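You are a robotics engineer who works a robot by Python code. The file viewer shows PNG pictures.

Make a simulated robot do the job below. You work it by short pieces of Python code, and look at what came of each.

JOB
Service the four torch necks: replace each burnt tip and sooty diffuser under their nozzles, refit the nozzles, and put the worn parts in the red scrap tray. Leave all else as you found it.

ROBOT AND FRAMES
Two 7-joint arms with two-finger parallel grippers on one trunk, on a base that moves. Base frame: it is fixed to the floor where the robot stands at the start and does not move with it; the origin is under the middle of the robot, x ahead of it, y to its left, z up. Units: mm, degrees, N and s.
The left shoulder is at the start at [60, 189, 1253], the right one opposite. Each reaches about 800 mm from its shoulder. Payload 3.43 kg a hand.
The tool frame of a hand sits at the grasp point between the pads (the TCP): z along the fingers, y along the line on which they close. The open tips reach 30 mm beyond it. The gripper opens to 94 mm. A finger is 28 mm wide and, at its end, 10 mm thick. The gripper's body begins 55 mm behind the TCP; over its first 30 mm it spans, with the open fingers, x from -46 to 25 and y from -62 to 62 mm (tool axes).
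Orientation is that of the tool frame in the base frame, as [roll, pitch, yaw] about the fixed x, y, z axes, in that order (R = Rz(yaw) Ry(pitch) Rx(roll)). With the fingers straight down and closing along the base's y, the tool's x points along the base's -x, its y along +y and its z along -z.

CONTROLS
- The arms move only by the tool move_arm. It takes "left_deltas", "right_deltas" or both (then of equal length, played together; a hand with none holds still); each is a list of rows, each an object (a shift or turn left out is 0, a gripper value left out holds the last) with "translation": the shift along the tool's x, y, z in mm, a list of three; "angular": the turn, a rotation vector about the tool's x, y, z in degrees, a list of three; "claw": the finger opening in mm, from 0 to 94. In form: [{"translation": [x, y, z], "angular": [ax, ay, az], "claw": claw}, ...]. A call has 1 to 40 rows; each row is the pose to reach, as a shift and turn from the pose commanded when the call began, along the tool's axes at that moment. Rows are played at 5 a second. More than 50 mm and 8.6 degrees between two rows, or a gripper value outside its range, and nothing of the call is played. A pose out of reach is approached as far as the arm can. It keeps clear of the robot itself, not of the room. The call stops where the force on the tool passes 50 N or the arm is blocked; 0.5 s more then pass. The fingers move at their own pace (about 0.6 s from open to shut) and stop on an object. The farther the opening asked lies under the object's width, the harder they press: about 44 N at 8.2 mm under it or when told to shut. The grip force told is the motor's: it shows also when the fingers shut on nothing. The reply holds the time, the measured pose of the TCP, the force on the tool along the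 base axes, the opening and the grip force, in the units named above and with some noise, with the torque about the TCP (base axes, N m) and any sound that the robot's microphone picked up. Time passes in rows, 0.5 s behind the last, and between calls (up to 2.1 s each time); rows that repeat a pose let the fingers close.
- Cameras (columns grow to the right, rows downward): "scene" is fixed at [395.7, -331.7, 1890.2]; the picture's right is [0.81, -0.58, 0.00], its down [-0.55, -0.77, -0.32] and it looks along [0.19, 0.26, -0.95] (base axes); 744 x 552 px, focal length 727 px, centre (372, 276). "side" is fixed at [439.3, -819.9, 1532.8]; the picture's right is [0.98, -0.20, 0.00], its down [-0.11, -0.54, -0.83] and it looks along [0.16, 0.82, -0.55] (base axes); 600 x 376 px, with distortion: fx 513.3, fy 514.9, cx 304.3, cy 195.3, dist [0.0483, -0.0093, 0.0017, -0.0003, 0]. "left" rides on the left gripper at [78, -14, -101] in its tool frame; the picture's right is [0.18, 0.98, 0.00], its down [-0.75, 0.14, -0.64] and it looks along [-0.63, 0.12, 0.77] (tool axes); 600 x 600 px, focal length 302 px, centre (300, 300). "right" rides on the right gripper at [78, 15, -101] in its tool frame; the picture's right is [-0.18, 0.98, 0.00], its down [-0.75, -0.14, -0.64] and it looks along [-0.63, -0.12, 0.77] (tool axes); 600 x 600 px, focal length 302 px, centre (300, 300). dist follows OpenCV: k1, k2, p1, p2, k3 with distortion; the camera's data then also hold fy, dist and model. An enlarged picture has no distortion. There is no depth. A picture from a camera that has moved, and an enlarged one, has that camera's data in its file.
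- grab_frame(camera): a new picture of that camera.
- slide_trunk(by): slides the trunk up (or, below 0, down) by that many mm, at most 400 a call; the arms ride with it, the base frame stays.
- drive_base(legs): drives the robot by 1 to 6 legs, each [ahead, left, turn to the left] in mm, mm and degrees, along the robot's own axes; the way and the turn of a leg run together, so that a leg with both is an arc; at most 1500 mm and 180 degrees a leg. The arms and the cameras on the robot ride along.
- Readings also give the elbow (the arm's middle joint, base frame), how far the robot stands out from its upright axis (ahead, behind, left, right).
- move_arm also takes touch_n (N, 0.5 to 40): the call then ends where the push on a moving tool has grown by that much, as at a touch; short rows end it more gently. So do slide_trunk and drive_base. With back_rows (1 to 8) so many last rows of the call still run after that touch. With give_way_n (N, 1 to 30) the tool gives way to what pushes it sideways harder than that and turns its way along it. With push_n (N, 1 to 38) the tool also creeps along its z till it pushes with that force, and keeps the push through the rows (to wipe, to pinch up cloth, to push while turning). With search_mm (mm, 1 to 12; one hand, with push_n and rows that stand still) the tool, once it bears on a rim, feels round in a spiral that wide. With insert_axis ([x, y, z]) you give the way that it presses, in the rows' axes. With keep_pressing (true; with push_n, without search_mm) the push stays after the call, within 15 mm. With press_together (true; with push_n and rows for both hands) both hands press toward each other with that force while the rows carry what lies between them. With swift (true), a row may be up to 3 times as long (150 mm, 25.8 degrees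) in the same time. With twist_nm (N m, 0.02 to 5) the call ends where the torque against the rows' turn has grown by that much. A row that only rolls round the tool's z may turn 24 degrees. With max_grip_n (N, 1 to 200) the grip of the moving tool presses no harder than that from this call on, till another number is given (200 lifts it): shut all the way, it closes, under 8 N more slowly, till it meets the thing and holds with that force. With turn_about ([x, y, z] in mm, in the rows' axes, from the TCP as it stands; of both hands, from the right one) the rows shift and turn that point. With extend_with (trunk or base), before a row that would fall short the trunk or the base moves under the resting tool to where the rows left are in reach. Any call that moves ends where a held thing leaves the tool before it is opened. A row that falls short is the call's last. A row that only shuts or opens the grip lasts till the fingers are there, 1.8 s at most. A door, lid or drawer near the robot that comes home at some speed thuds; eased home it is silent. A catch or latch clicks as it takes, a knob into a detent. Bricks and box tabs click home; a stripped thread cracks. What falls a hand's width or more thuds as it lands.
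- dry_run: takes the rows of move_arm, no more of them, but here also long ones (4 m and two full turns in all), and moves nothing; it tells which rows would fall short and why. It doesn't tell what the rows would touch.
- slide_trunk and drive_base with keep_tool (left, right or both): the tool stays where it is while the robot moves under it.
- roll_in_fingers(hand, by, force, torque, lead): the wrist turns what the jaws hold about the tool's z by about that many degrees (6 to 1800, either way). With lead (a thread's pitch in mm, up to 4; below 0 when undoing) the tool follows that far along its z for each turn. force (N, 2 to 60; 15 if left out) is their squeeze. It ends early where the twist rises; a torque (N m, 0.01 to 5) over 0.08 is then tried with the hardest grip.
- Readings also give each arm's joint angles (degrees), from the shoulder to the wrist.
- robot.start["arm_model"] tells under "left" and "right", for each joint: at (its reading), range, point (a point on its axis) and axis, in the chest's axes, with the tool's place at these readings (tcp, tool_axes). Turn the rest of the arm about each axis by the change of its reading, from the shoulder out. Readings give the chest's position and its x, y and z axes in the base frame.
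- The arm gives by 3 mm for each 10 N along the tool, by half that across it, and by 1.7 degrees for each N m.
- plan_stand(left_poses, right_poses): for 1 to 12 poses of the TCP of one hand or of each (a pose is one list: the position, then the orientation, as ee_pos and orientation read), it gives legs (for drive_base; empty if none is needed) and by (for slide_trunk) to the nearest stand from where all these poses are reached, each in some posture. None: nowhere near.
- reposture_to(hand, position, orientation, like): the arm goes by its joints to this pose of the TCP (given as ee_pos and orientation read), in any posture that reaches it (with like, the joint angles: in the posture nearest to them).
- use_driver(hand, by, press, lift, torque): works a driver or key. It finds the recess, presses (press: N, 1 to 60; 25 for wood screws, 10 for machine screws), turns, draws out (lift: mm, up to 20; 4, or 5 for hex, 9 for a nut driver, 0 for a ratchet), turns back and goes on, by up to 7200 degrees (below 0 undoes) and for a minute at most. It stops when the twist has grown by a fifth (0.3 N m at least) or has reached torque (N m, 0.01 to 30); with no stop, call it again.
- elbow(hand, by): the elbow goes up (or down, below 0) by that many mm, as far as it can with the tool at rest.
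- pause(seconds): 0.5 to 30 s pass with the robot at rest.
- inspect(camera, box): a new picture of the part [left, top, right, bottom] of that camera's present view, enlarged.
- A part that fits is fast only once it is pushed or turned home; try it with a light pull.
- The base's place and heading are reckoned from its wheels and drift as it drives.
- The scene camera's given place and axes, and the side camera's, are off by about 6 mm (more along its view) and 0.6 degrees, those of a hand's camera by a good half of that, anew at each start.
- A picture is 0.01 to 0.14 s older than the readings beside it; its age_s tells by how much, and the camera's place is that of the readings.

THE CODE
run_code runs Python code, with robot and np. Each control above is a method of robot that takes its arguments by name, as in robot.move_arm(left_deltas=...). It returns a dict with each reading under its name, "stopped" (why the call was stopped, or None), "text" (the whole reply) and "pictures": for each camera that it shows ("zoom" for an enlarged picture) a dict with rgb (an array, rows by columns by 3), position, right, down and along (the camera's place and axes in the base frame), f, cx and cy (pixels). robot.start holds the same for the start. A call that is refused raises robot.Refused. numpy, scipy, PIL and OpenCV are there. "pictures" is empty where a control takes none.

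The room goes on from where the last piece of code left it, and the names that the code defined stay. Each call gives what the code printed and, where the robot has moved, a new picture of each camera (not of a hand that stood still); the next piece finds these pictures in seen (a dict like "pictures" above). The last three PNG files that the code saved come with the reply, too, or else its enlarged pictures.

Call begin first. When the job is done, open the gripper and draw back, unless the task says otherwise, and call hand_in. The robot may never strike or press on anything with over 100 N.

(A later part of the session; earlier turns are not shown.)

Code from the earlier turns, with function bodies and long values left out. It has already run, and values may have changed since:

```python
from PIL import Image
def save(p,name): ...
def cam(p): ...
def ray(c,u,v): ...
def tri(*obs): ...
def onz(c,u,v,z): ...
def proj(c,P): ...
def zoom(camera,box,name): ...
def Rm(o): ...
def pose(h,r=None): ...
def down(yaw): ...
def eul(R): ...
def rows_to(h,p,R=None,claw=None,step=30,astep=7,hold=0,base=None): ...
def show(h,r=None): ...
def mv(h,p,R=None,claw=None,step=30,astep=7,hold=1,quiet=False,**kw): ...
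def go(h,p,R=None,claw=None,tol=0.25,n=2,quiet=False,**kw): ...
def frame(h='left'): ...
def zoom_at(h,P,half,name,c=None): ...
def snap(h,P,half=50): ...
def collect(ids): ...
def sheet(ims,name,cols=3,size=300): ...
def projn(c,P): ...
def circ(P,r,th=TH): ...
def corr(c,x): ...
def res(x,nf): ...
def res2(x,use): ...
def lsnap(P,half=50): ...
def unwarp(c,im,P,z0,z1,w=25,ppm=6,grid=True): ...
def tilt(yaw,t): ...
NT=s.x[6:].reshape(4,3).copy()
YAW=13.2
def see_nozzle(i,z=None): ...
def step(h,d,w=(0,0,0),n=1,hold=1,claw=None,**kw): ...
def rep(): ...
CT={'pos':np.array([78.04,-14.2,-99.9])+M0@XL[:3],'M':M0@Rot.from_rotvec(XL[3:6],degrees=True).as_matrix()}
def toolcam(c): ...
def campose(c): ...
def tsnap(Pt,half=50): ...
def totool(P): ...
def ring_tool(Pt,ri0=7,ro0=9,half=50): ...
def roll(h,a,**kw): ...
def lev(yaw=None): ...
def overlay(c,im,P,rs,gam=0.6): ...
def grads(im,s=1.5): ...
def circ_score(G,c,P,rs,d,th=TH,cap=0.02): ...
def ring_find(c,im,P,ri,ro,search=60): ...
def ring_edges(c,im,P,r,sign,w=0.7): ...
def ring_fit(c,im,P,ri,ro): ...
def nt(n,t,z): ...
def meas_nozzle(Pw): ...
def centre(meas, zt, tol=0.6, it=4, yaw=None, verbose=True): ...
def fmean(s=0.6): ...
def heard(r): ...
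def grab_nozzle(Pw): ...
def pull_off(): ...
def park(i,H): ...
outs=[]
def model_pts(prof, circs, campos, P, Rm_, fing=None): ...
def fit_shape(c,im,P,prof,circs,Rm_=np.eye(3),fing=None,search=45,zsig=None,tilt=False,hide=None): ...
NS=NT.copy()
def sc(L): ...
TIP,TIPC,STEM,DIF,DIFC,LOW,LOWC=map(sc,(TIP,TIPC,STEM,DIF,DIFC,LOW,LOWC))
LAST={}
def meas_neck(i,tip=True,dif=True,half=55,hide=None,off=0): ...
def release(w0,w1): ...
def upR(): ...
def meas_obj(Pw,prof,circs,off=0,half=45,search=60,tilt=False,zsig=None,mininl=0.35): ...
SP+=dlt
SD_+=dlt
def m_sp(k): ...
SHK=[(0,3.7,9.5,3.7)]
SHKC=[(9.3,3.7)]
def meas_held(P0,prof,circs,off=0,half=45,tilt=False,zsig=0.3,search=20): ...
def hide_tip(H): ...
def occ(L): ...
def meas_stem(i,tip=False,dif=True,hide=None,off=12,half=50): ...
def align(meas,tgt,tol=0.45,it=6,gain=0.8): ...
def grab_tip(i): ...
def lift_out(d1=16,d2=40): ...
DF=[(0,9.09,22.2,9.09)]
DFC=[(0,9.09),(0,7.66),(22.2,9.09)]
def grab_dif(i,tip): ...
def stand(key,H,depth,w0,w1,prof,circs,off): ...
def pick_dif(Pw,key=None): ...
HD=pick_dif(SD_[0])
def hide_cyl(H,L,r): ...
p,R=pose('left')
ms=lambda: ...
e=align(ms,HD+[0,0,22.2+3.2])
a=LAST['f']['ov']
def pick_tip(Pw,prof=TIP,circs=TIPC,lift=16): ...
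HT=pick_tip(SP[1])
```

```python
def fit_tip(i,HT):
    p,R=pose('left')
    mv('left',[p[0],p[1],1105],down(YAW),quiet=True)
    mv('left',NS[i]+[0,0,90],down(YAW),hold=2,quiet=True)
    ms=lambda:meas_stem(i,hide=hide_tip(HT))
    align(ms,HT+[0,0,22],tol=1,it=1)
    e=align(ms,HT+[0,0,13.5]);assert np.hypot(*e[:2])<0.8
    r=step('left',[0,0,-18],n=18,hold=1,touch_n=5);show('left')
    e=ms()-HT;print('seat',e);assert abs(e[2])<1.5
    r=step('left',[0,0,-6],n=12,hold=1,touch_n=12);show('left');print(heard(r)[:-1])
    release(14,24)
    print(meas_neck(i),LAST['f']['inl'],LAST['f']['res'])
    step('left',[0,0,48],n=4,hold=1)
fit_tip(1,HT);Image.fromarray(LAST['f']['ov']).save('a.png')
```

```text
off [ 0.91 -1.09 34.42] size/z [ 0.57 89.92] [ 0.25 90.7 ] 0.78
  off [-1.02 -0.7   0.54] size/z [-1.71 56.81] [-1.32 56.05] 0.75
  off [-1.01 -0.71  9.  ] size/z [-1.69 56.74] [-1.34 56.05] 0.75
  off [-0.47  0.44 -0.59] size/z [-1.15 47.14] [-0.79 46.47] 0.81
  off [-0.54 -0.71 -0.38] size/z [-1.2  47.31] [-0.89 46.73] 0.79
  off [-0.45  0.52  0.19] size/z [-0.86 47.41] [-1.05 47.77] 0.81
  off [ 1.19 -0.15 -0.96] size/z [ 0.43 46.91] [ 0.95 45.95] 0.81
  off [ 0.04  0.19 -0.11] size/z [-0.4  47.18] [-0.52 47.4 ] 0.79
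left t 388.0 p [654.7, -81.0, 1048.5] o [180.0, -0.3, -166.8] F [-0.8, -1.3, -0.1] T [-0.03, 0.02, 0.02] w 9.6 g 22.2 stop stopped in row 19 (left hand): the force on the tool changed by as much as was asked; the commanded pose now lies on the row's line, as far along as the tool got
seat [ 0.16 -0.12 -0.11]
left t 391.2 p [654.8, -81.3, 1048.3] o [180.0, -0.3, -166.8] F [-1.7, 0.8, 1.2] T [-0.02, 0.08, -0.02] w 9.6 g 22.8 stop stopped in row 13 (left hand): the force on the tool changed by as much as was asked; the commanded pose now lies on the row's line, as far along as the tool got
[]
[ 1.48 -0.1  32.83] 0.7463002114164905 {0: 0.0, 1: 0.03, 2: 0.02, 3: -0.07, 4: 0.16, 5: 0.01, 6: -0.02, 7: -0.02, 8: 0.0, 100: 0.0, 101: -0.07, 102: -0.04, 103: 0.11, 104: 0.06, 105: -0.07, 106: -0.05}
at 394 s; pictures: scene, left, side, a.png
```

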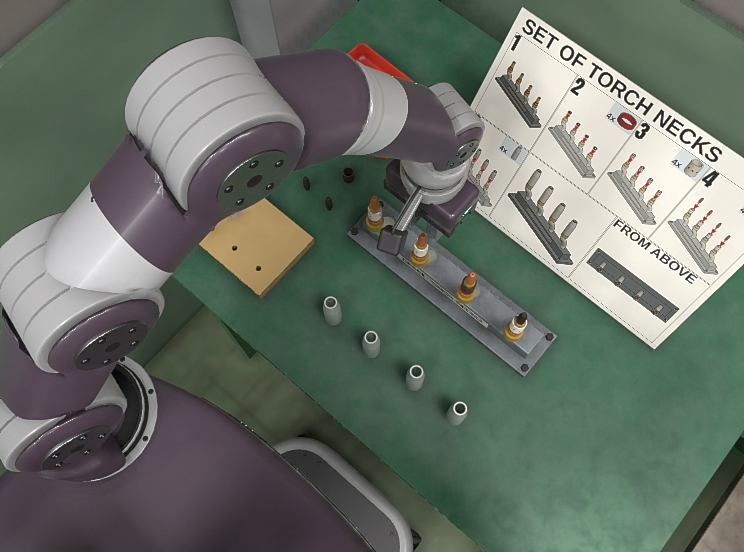

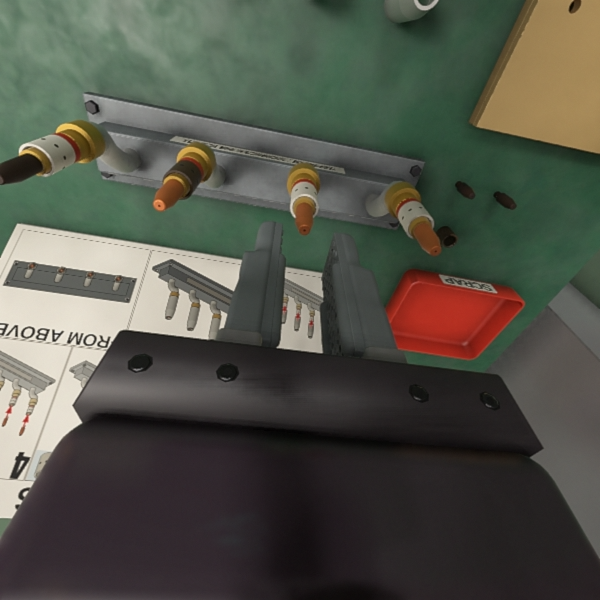

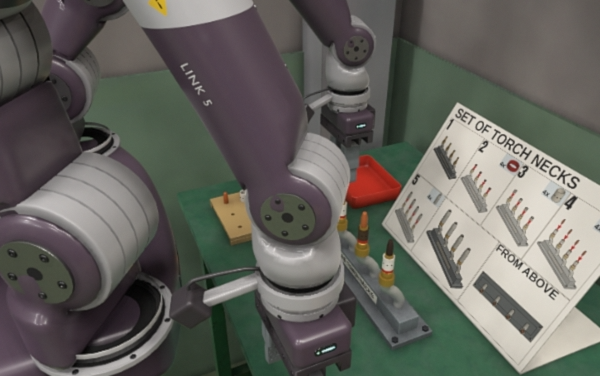

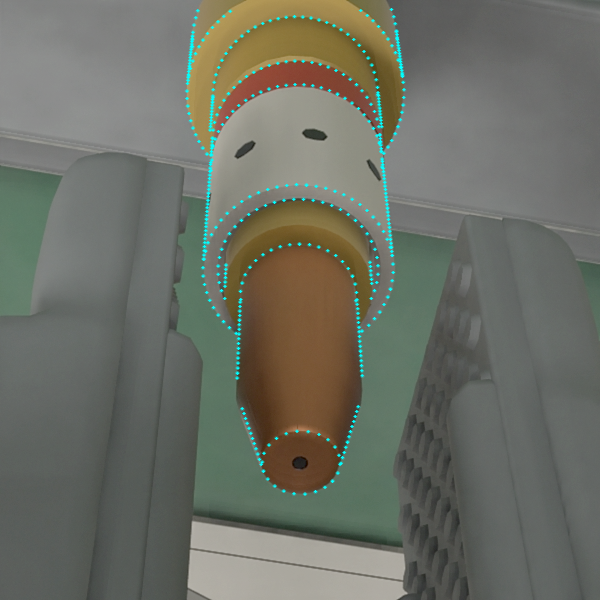

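```python
HD=grab_dif(2,True);a=LAST['f']['ov']
r=step('left',[0,0,10],n=8,hold=1,touch_n=8);show('left');print(heard(r))
F=fmean();print(F)
c,im,cw=tsnap(np.array([0,0,20.]),60)
sheet([a,255*(im/255.)**0.6],'a.png',2,600)
```

```text
off [-0.11  0.91 21.52]
  off [ 0.14 -0.45 48.14]
  off [ 0.93 -1.08  0.26]
  off [-0.16  0.62  0.72]
left t 402.7 p [672.7, -158.8, 1025.1] o [179.8, -0.1, -166.6] F [0.7, 2.0, 0.3] T [0.01, -0.02, 0.03] w 17.9 g 13.3 stop None
held [ 0.04  0.37 15.55]
left t 404.7 p [673.3, -159.7, 1034.4] o [179.8, -0.1, -166.6] F [0.6, 1.6, -0.2] T [0.09, -0.01, -0.02] w 17.8 g 13.3 stop None
[]
[ 0.87  1.99 -0.3 ]
at 405 s; pictures: scene, left, side, a.png
```

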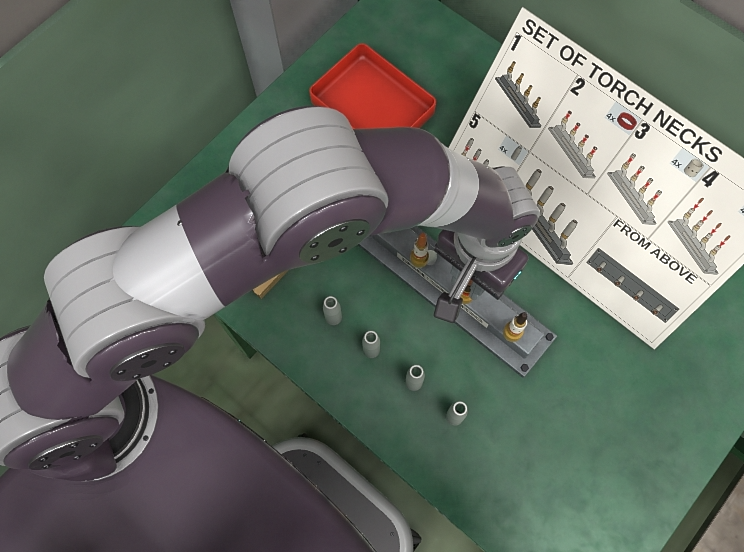

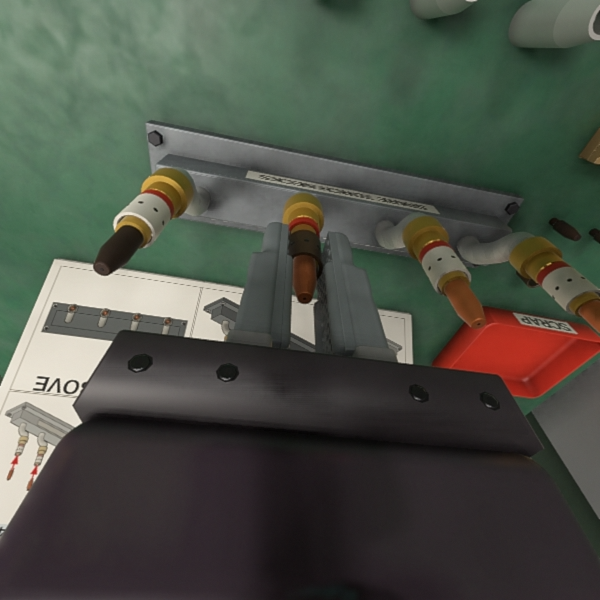

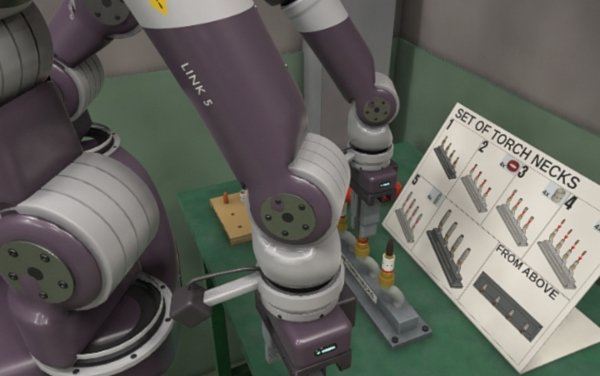

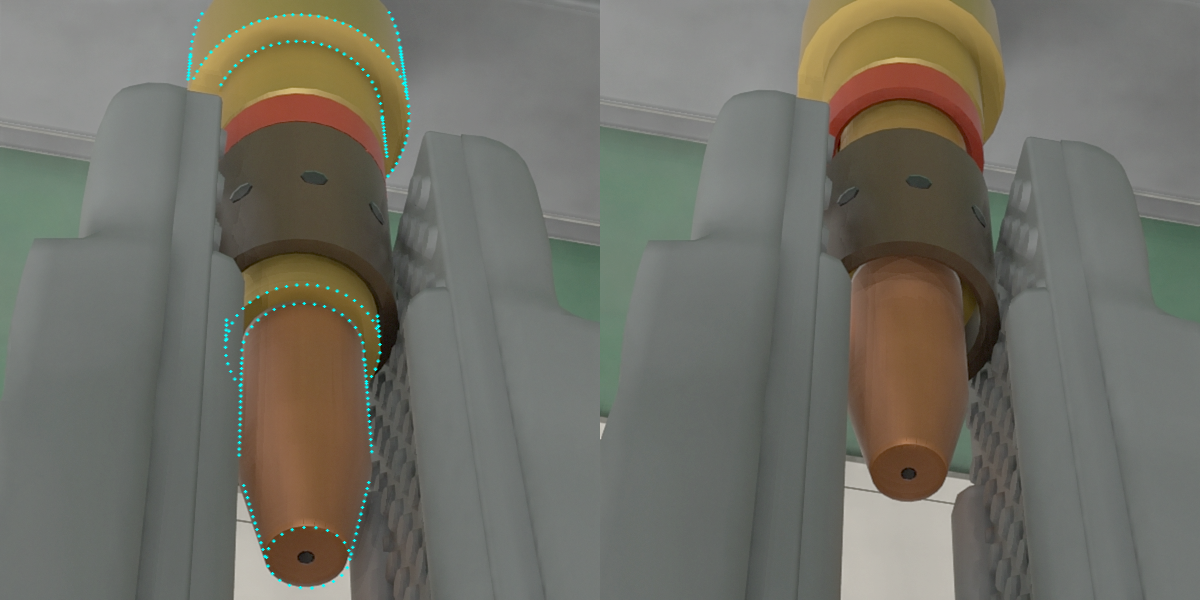

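```python
r=step('left',[0.3,0.7,3],n=2,hold=1);show('left')
r=step('left',[0,0,17],n=10,hold=1,touch_n=6);show('left');assert not r['stopped']
print(meas_stem(2,tip=True,dif=False,hide=hide_cyl(HD,22.2,9.8))-HD)
lift_out(20,30)
f=meas_held(HD,DF,DFC,off=10,zsig=1);print(f['P'],f['inl'],f['res']);HD=f['P']
print(meas_stem(2,tip=True,dif=False,off=0,hide=hide_cyl(HD,22.2,9.8)),LAST['f']['res']);b=LAST['f']['ov']
stand('d2',HD,22.2,22,32,DF,DFC,10)
sheet([b,LAST['f']['ov']],'a.png',2,600)
```

```text
left t 406.0 p [672.8, -158.5, 1036.3] o [179.8, -0.1, -166.6] F [0.4, 0.0, -0.3] T [0.03, -0.01, -0.02] w 17.8 g 13.0 stop None
left t 408.4 p [672.3, -158.5, 1055.9] o [179.8, -0.1, -166.6] F [-0.2, 0.4, 0.8] T [-0.04, -0.02, -0.02] w 17.8 g 12.7 stop None
[-0.39 -0.12 25.23]
left t 411.2 p [673.3, -157.7, 1074.9] o [179.8, -0.1, -166.6] F [0.8, -0.4, -0.2] T [0.0, 0.01, -0.01] w 17.8 g 13.4 stop None
[-0.16  0.09 15.65] 0.673469387755102 {0: -0.03, 1: -0.13, 2: 0.07, 100: -0.0}
[-0.19  0.38 90.25] {0: -0.05, 1: -0.14, 2: -0.03, 3: -0.03, 4: 0.1, 5: 0.1, 100: -0.14, 101: -0.09, 103: -0.05, 107: 0.06, 108: 0.09}
left t 423.1 p [659.6, 183.0, 886.8] o [180.0, -0.2, -167.1] F [0.7, 0.2, 0.0] T [-0.01, 0.01, 0.02] w 17.8 g 12.7 stop stopped in row 11 (left hand): the force on the tool changed by as much as was asked; the commanded pose now lies on the row's line, as far along as the tool got
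[-0.23  0.27 15.15] 0.736318407960199
at 428 s; pictures: scene, left, side, a.png
```

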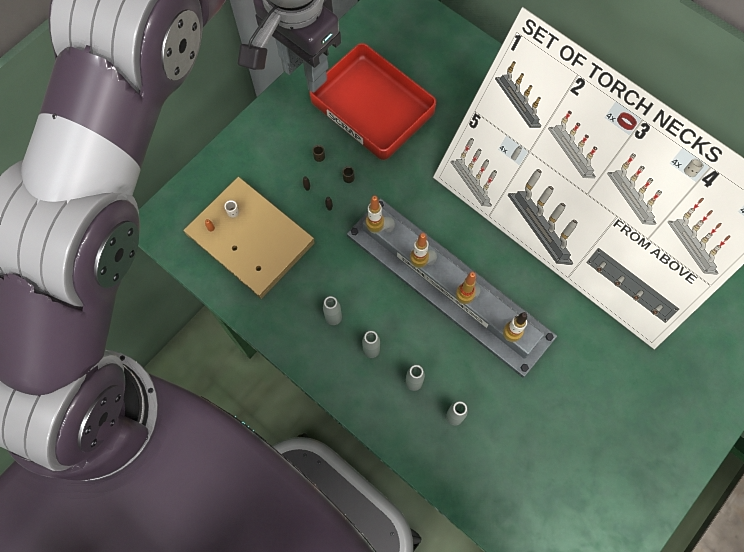

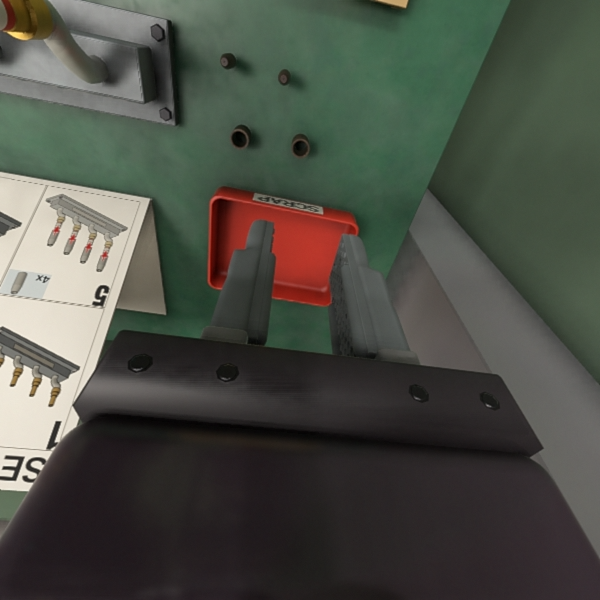

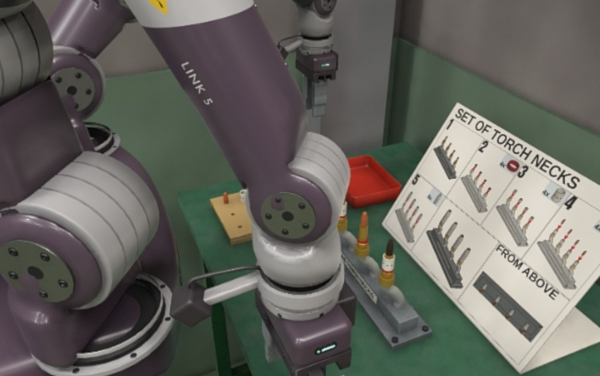

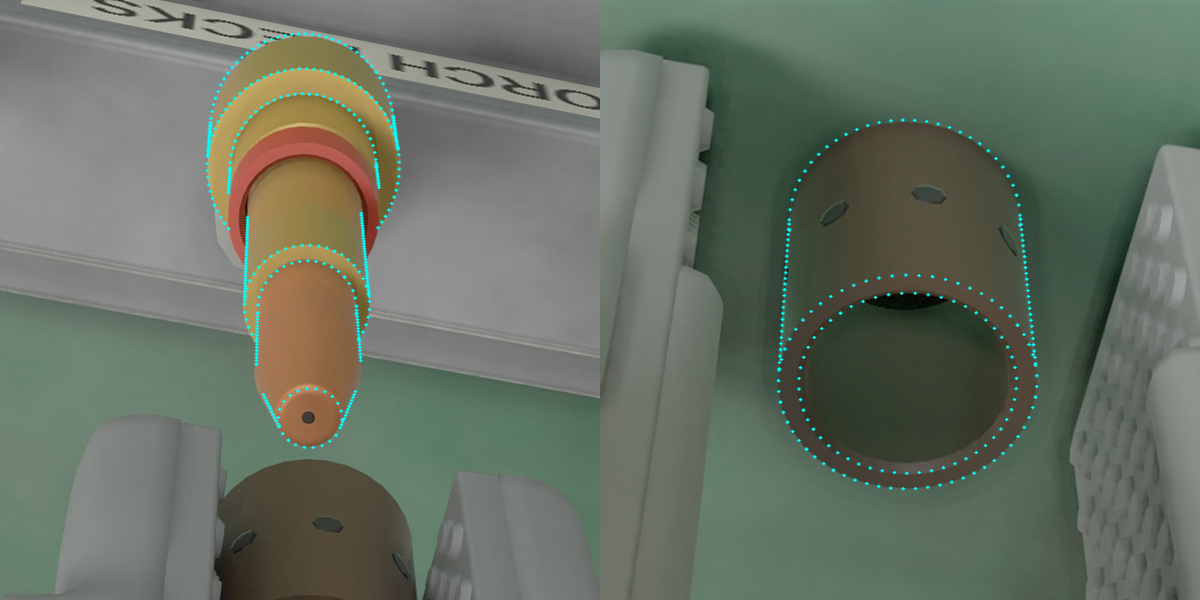

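```python
HD=pick_dif(SD_[1])
p,R=pose('left')
mv('left',[p[0],p[1],1110],down(YAW),quiet=True)
mv('left',NS[2]+[0,0,92],down(YAW),hold=2,quiet=True)
ms=lambda:meas_stem(2,tip=True,dif=False,hide=hide_cyl(HD,22.2,9.8),off=8)
align(ms,HD+[0,0,22.2+31],tol=0.8,it=3)
align(ms,HD+[0,0,22.2+18],tol=0.7,it=3)
e=align(ms,HD+[0,0,22.2+3.2]);a=LAST['f']['ov']
assert np.hypot(*e[:2])<0.8
r=step('left',[0,0,-35],n=30,hold=1,touch_n=5);show('left')
print(ms()-HD,fmean())
sheet([a,LAST['f']['ov']],'a.png',2,600)
```

```text
[493.72 172.22 892.14] [493.43 172.06 892.8 ]
  off [-1.99  7.   21.04]
  off [0.24 0.01 0.41]
  off [ 0.24  0.02 28.42]
  off [-0.05  0.9  -0.96]
  off [-0.3  -0.13 -0.37]
left t 438.0 p [491.9, 172.4, 906.9] o [179.9, 0.4, -167.0] F [-0.1, 0.4, 0.2] T [-0.02, 0.02, -0.02] w 17.5 g 13.8 stop None
held [-0.67  0.08 14.51] [-0.89  0.12 14.83]
[-0.72  0.03 14.65] 0.7692307692307693 {0: 0.0, 1: -0.08, 2: 0.02, 100: -0.02}
  off [ 1.39  3.57 27.4 ] size/z [ 0.69 95.22] [ 0.66 95.29] 0.79
  off [-0.4  -1.99 -0.84] size/z [-1.36 67.51] [-0.88 66.51] 0.79
  off [-0.07 -0.52 -1.85] size/z [-0.98 66.41] [-0.6 65.6] 0.79
  off [-0.65  0.46  0.18] size/z [-1.42 68.16] [-1.31 67.91] 0.82
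  off [-0.65  0.46 13.19] size/z [-1.43 68.18] [-1.3  67.91] 0.82
  off [-0.3  -0.21  0.14] size/z [-1.22 55.39] [-0.81 54.6 ] 0.79
  off [-0.3  -0.21 14.94] size/z [-1.22 55.39] [-0.81 54.6 ] 0.81
  off [ 0.22 -0.21  0.71] size/z [-0.7  41.13] [-0.29 40.4 ] 0.85
left t 458.1 p [672.5, -159.4, 1025.0] o [179.9, -0.2, -166.9] F [-0.2, 0.6, -0.4] T [0.02, 0.0, 0.01] w 17.5 g 13.8 stop stopped in row 29 (left hand): the force on the tool changed by as much as was asked; the commanded pose now lies on the row's line, as far along as the tool got
[ 0.57  0.19 -4.89] [-0.94  0.16  0.13]
at 459 s; pictures: scene, left, side, a.png
```

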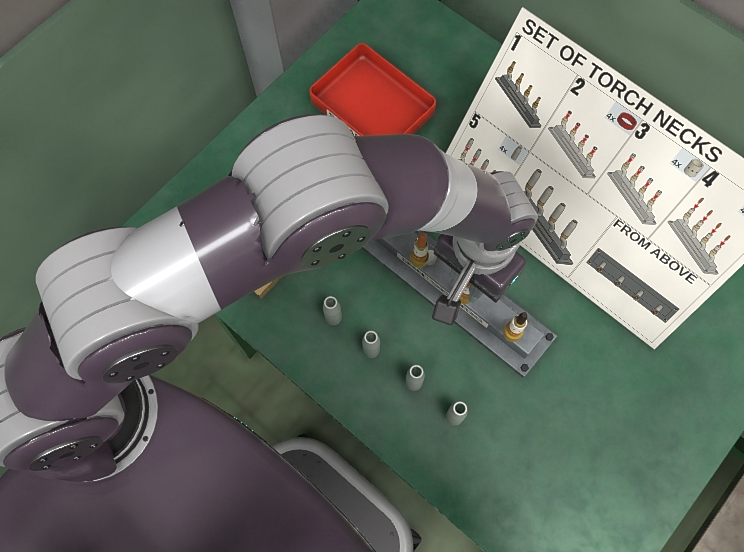

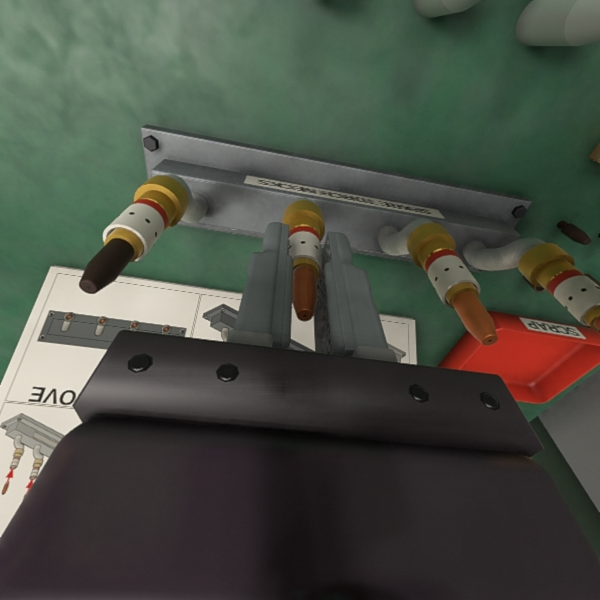

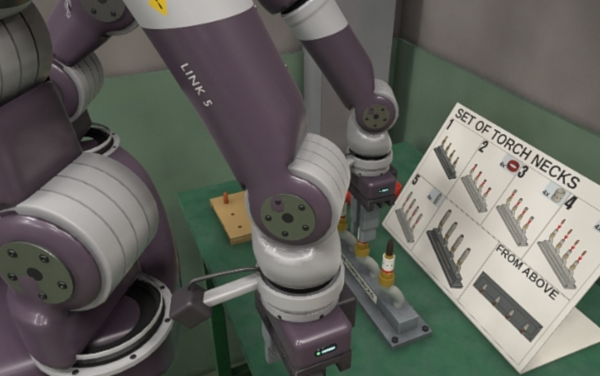

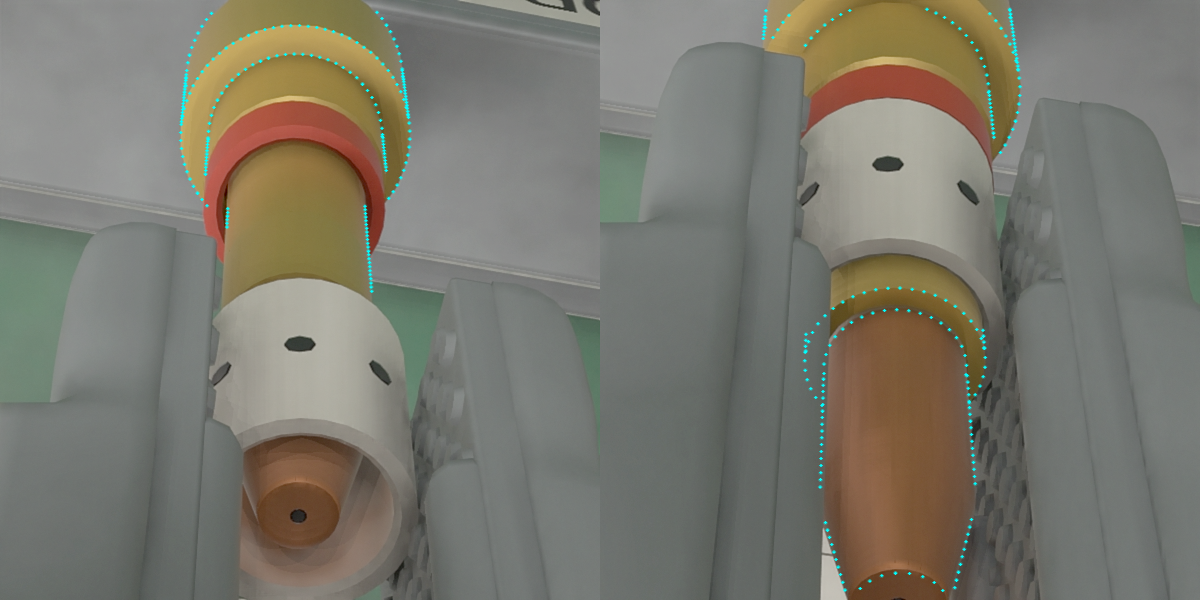

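```python
release(22,30);print(meas_neck(2,half=62),LAST['f']['inl'],LAST['f']['res']);a=LAST['f']['ov']
step('left',[0,0,75],n=6,hold=1)
HT=grab_tip(3)
lift_out()
stand('t3',HT,10.3,14,24,TIP+SHK,TIPC+SHKC,-8)
sheet([a,LAST['f']['ov']],'a.png',2,600)
```

```text
[-0.75  0.72 10.48] 0.5914893617021276 {0: 0.01, 1: 0.0, 2: -0.0, 3: 0.02, 4: 0.08, 5: 0.02, 6: -0.05, 7: -0.04, 8: -0.02, 100: 0.01, 101: 0.07, 102: 0.07, 103: -0.22, 104: -0.08, 105: 0.13, 106: 0.09}
  off [ 0.87 -0.46 19.56]
  off [-0.02 -0.39 24.59]
  off [ 0.56  0.14 -0.16]
left t 468.4 p [692.0, -236.5, 1046.8] o [179.6, 0.0, -166.5] F [-0.1, -0.1, -0.6] T [0.0, 0.03, -0.02] w 9.6 g 24.1 stop None
held [ 0.58  0.24 33.81]
left t 470.9 p [691.7, -236.8, 1063.1] o [179.6, -0.2, -166.6] F [0.4, 0.9, -0.4] T [0.0, -0.01, 0.02] w 9.6 g 23.9 stop None
left t 484.1 p [602.1, 197.1, 894.0] o [179.9, 0.1, -167.2] F [1.0, 0.8, 0.4] T [0.02, 0.01, 0.01] w 9.6 g 24.1 stop stopped in row 12 (left hand): the force on the tool changed by as much as was asked; the commanded pose now lies on the row's line, as far along as the tool got
[ 0.78 -0.66 33.8 ] 0.7024793388429752
at 489 s; pictures: scene, left, side, a.png
```

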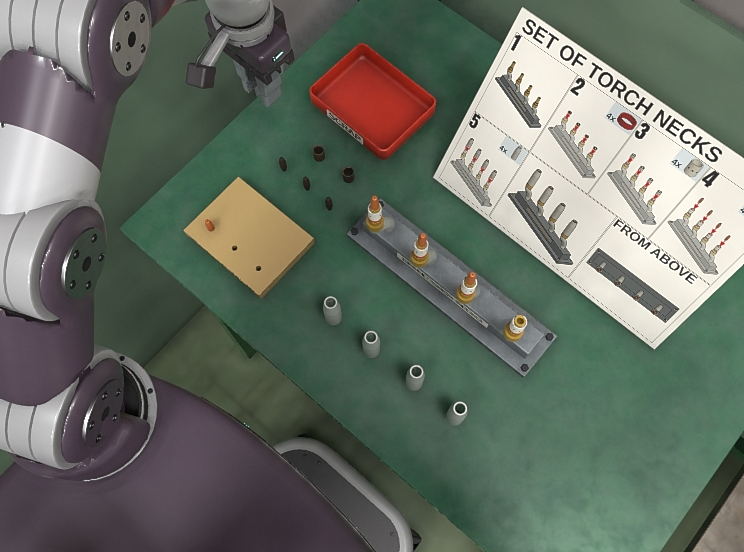

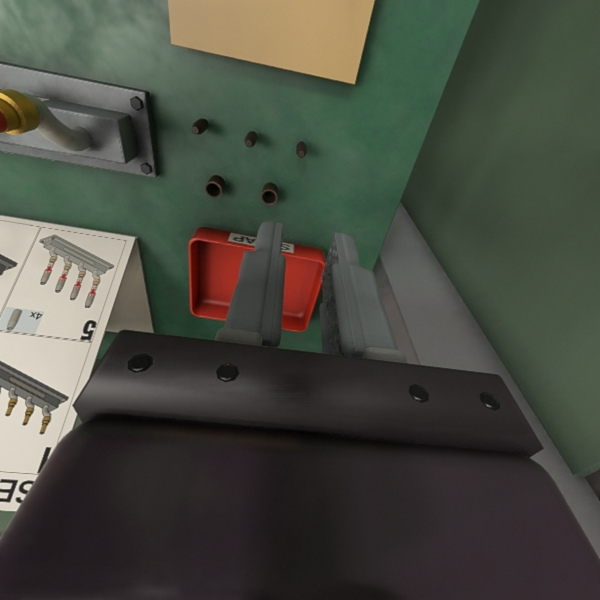

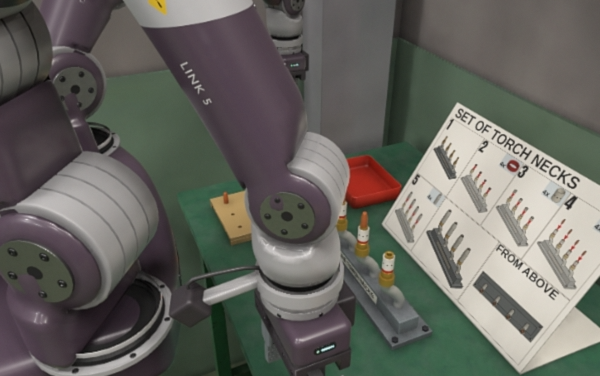

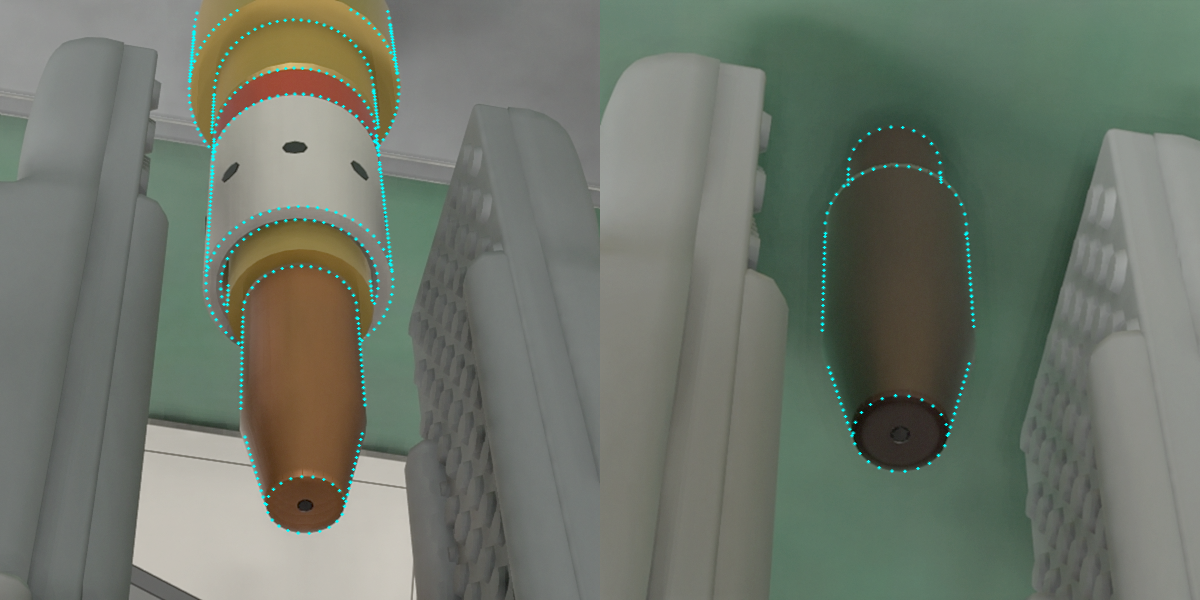

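```python
HT=pick_tip(SP[2])
fit_tip(3,HT)
mv('left',[625,-170,1110],down(YAW),claw=94,quiet=True)
mv('left',[615,-170,1100],tilt(13.2,28),hold=4)
outs=[]
for i in range(4):
    c,im=lsnap(NT[i]-[0,0,40],65)
    outs.append(unwarp(c,im,NT[i],945,1050,w=20,ppm=8))
Image.fromarray(np.hstack(outs)).save('a.png')
```

```text
[451.85 169.44 870.8 ] [451.93 169.48 870.61]
  off [-1.69  4.52 21.75]
  off [1.05 0.33 0.06]
  off [ 0.99  0.48 26.58]
  off [-0.16 -1.2   0.42]
  off [-0.19  0.15  0.23]
left t 498.6 p [451.5, 169.6, 904.7] o [-179.7, 0.4, -166.6] F [0.3, 0.1, -0.2] T [0.03, -0.03, 0.03] w 9.6 g 26.7 stop None
held [-0.88  0.2  34.57] [-1.18  0.26 35.07] 33.722503654168264
[-0.4   0.12 34.13] 0.5882352941176471 {0: -0.07, 1: 0.04, 2: -0.01, 100: 0.02, 102: 0.07}
  off [ 1.16  2.33 33.81] size/z [ 0.77 89.91] [ 0.74 89.98] 0.73
  off [ 0.83 -0.95  0.07] size/z [ 0.25 56.55] [ 0.6  55.86] 0.77
  off [ 0.82 -0.95  8.58] size/z [ 0.24 56.57] [ 0.6  55.86] 0.77
  off [-0.41 -0.38  0.1 ] size/z [-0.8 47.7] [-0.83 47.76] 0.75
  off [ 0.04 -0.16  0.08] size/z [-0.33 47.65] [-0.4  47.77] 0.77
left t 514.0 p [690.9, -236.3, 1056.5] o [-179.9, -0.5, -167.2] F [-1.2, 0.0, 0.1] T [0.01, 0.03, 0.01] w 9.6 g 27.7 stop stopped in row 7 (left hand): the force on the tool changed by as much as was asked; the commanded pose now lies on the row's line, as far along as the tool got
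seat [0.69 0.15 9.06]
Traceback (most recent call last):
  File "code56", line 3, in <module>
    fit_tip(3,HT)
    ~~~~~~~^^^^^^
  File "code51", line 10, in fit_tip
    e=ms()-HT;print('seat',e);assert abs(e[2])<1.5
                                     ^^^^^^^^^^^^^
AssertionError
at 514 s; pictures: scene, left, side, 692_zoom.png, 694_zoom.png, 696_zoom.png
```

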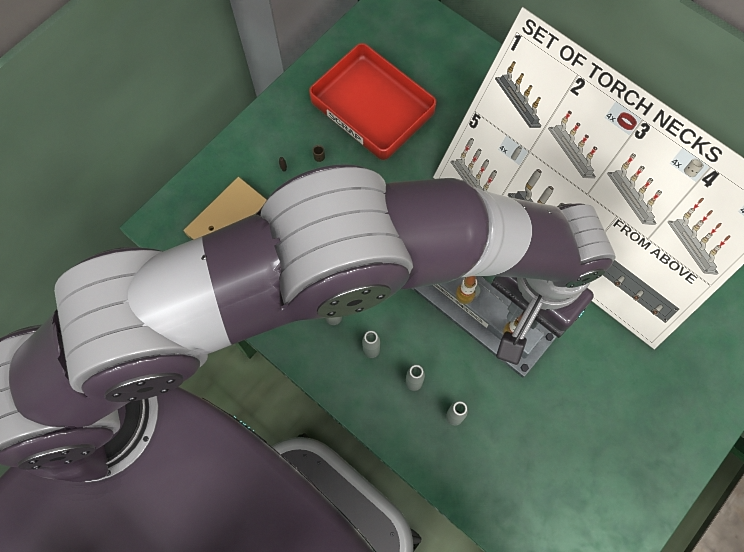

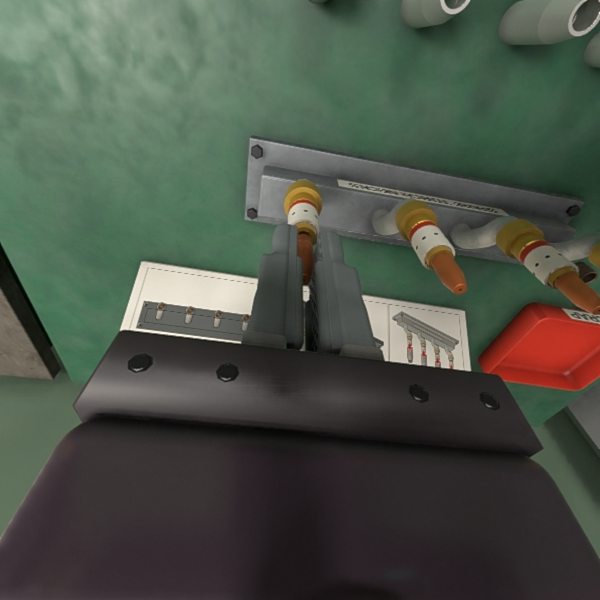

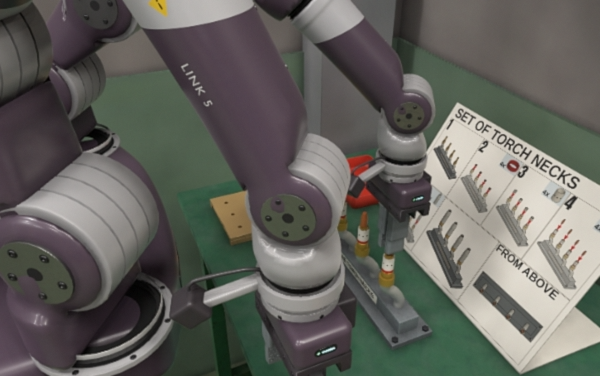

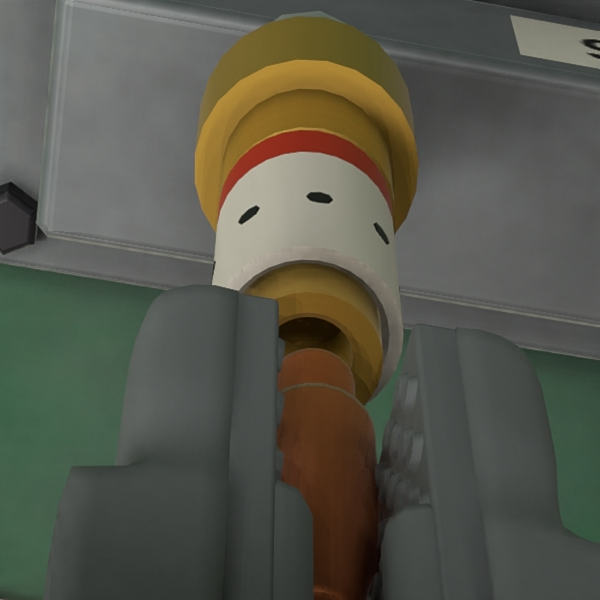

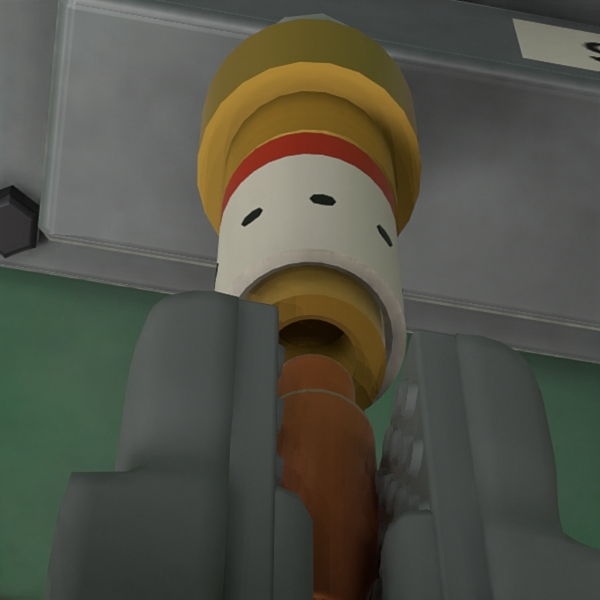

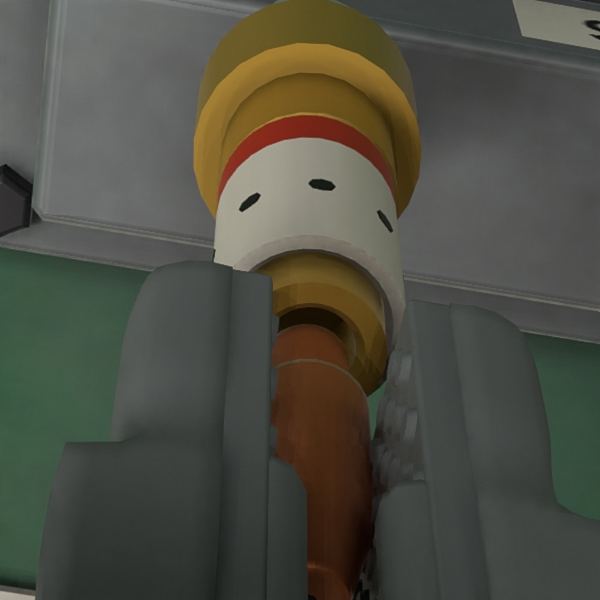

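```python
ms=lambda:meas_stem(3,hide=hide_tip(HT))
R=pose('left')[1]
r=step('left',R@np.array([0.7,0.1,-0.5]),hold=2);show('left');print(ms()-HT)
r=step('left',[0,0,-13],n=15,hold=1,touch_n=6);show('left')
e=ms()-HT;print('seat',e)
Image.fromarray(LAST['f']['ov']).save('a.png')
```

```text
left t 514.7 p [690.6, -235.9, 1056.4] o [-179.9, -0.4, -167.2] F [0.1, -0.3, -0.1] T [0.04, 0.0, 0.02] w 9.6 g 27.3 stop None
[ 0.5  -0.26  9.03]
left t 518.2 p [691.5, -236.5, 1048.9] o [-179.9, -0.5, -167.2] F [-0.1, 0.0, 0.3] T [-0.01, 0.04, -0.02] w 9.6 g 27.1 stop stopped in row 15 (left hand): the force on the tool changed by as much as was asked; the commanded pose now lies on the row's line, as far along as the tool got
seat [-0.02 -0.    0.18]
at 518 s; pictures: scene, left, side, a.png
```

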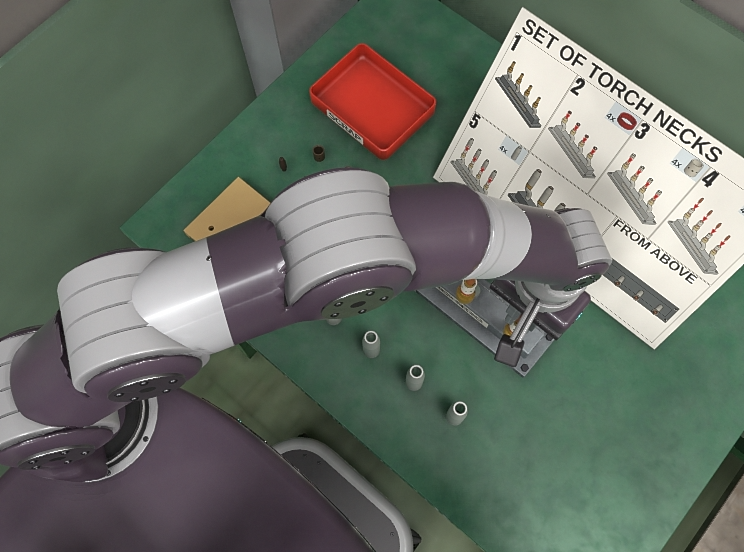

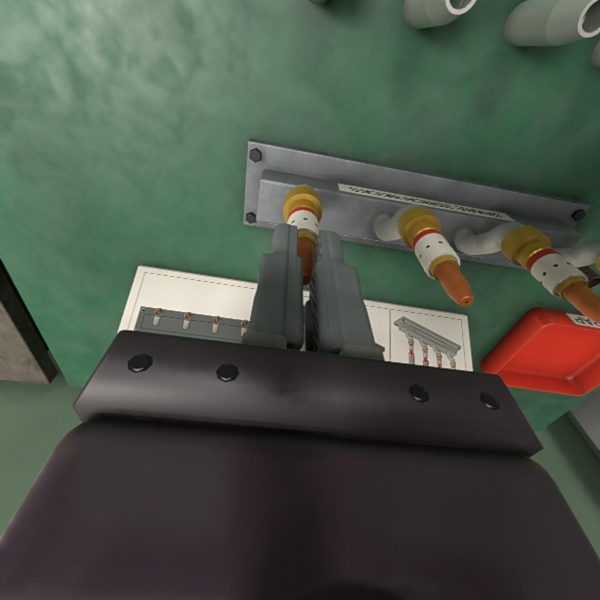

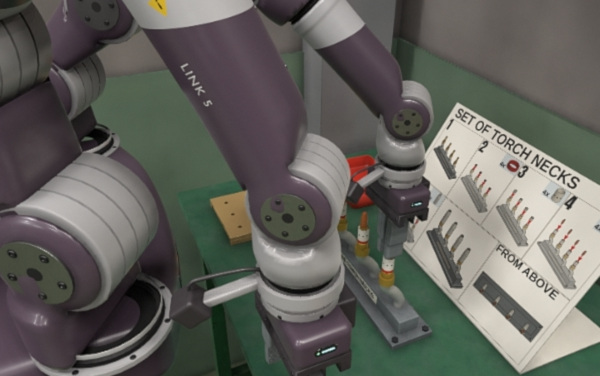

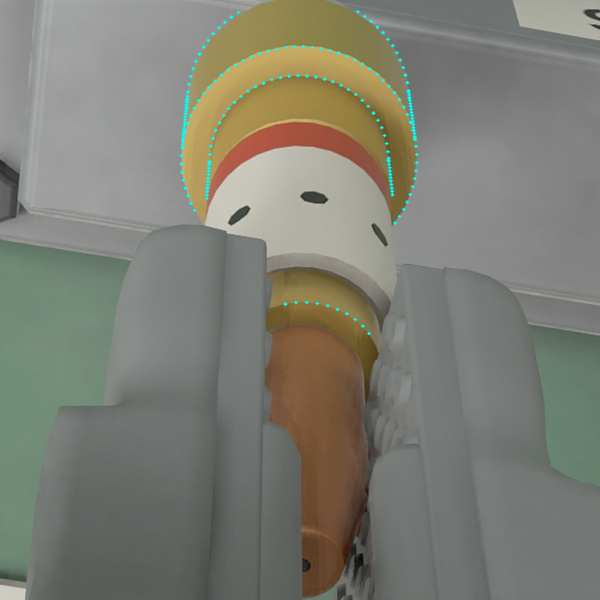

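```python
r=step('left',[0,0,-6],n=12,hold=1,touch_n=12);show('left')
release(14,24)
print(meas_neck(3),LAST['f']['inl'],LAST['f']['res'])
step('left',[0,0,55],n=4,hold=1)
mv('left',[625,-170,1110],down(YAW),claw=94,quiet=True)
mv('left',[618,-172,1103],tilt(13.2,28),hold=4)
outs=[]
for i in range(4):
    c,im=lsnap(NT[i]-[0,0,40],65)
    outs.append(unwarp(c,im,NT[i],945,1050,w=20,ppm=8))
Image.fromarray(np.hstack(outs)).save('a.png')
```

```text
left t 521.3 p [691.3, -236.6, 1048.8] o [-179.9, -0.2, -167.2] F [-0.1, -0.2, -0.5] T [0.03, 0.0, 0.03] w 9.6 g 26.9 stop stopped in row 13 (left hand): the force on the tool changed by as much as was asked; the commanded pose now lies on the row's line, as far along as the tool got
[ 0.88  0.35 33.37] 0.6589473684210526 {0: 0.02, 1: 0.03, 2: -0.05, 3: -0.16, 4: -0.07, 5: 0.03, 6: 0.04, 7: 0.21, 8: 0.1, 100: -0.01, 101: -0.09, 102: 0.16, 103: -0.03, 104: 0.0, 105: 0.06, 106: 0.12}
left t 527.5 p [617.0, -172.7, 1103.4] o [-179.7, 28.0, -166.4] F [0.2, 0.8, 0.4] T [-0.03, 0.02, 0.02] w 93.7 g 0.1 stop None
at 528 s; pictures: scene, left, side, a.png
```

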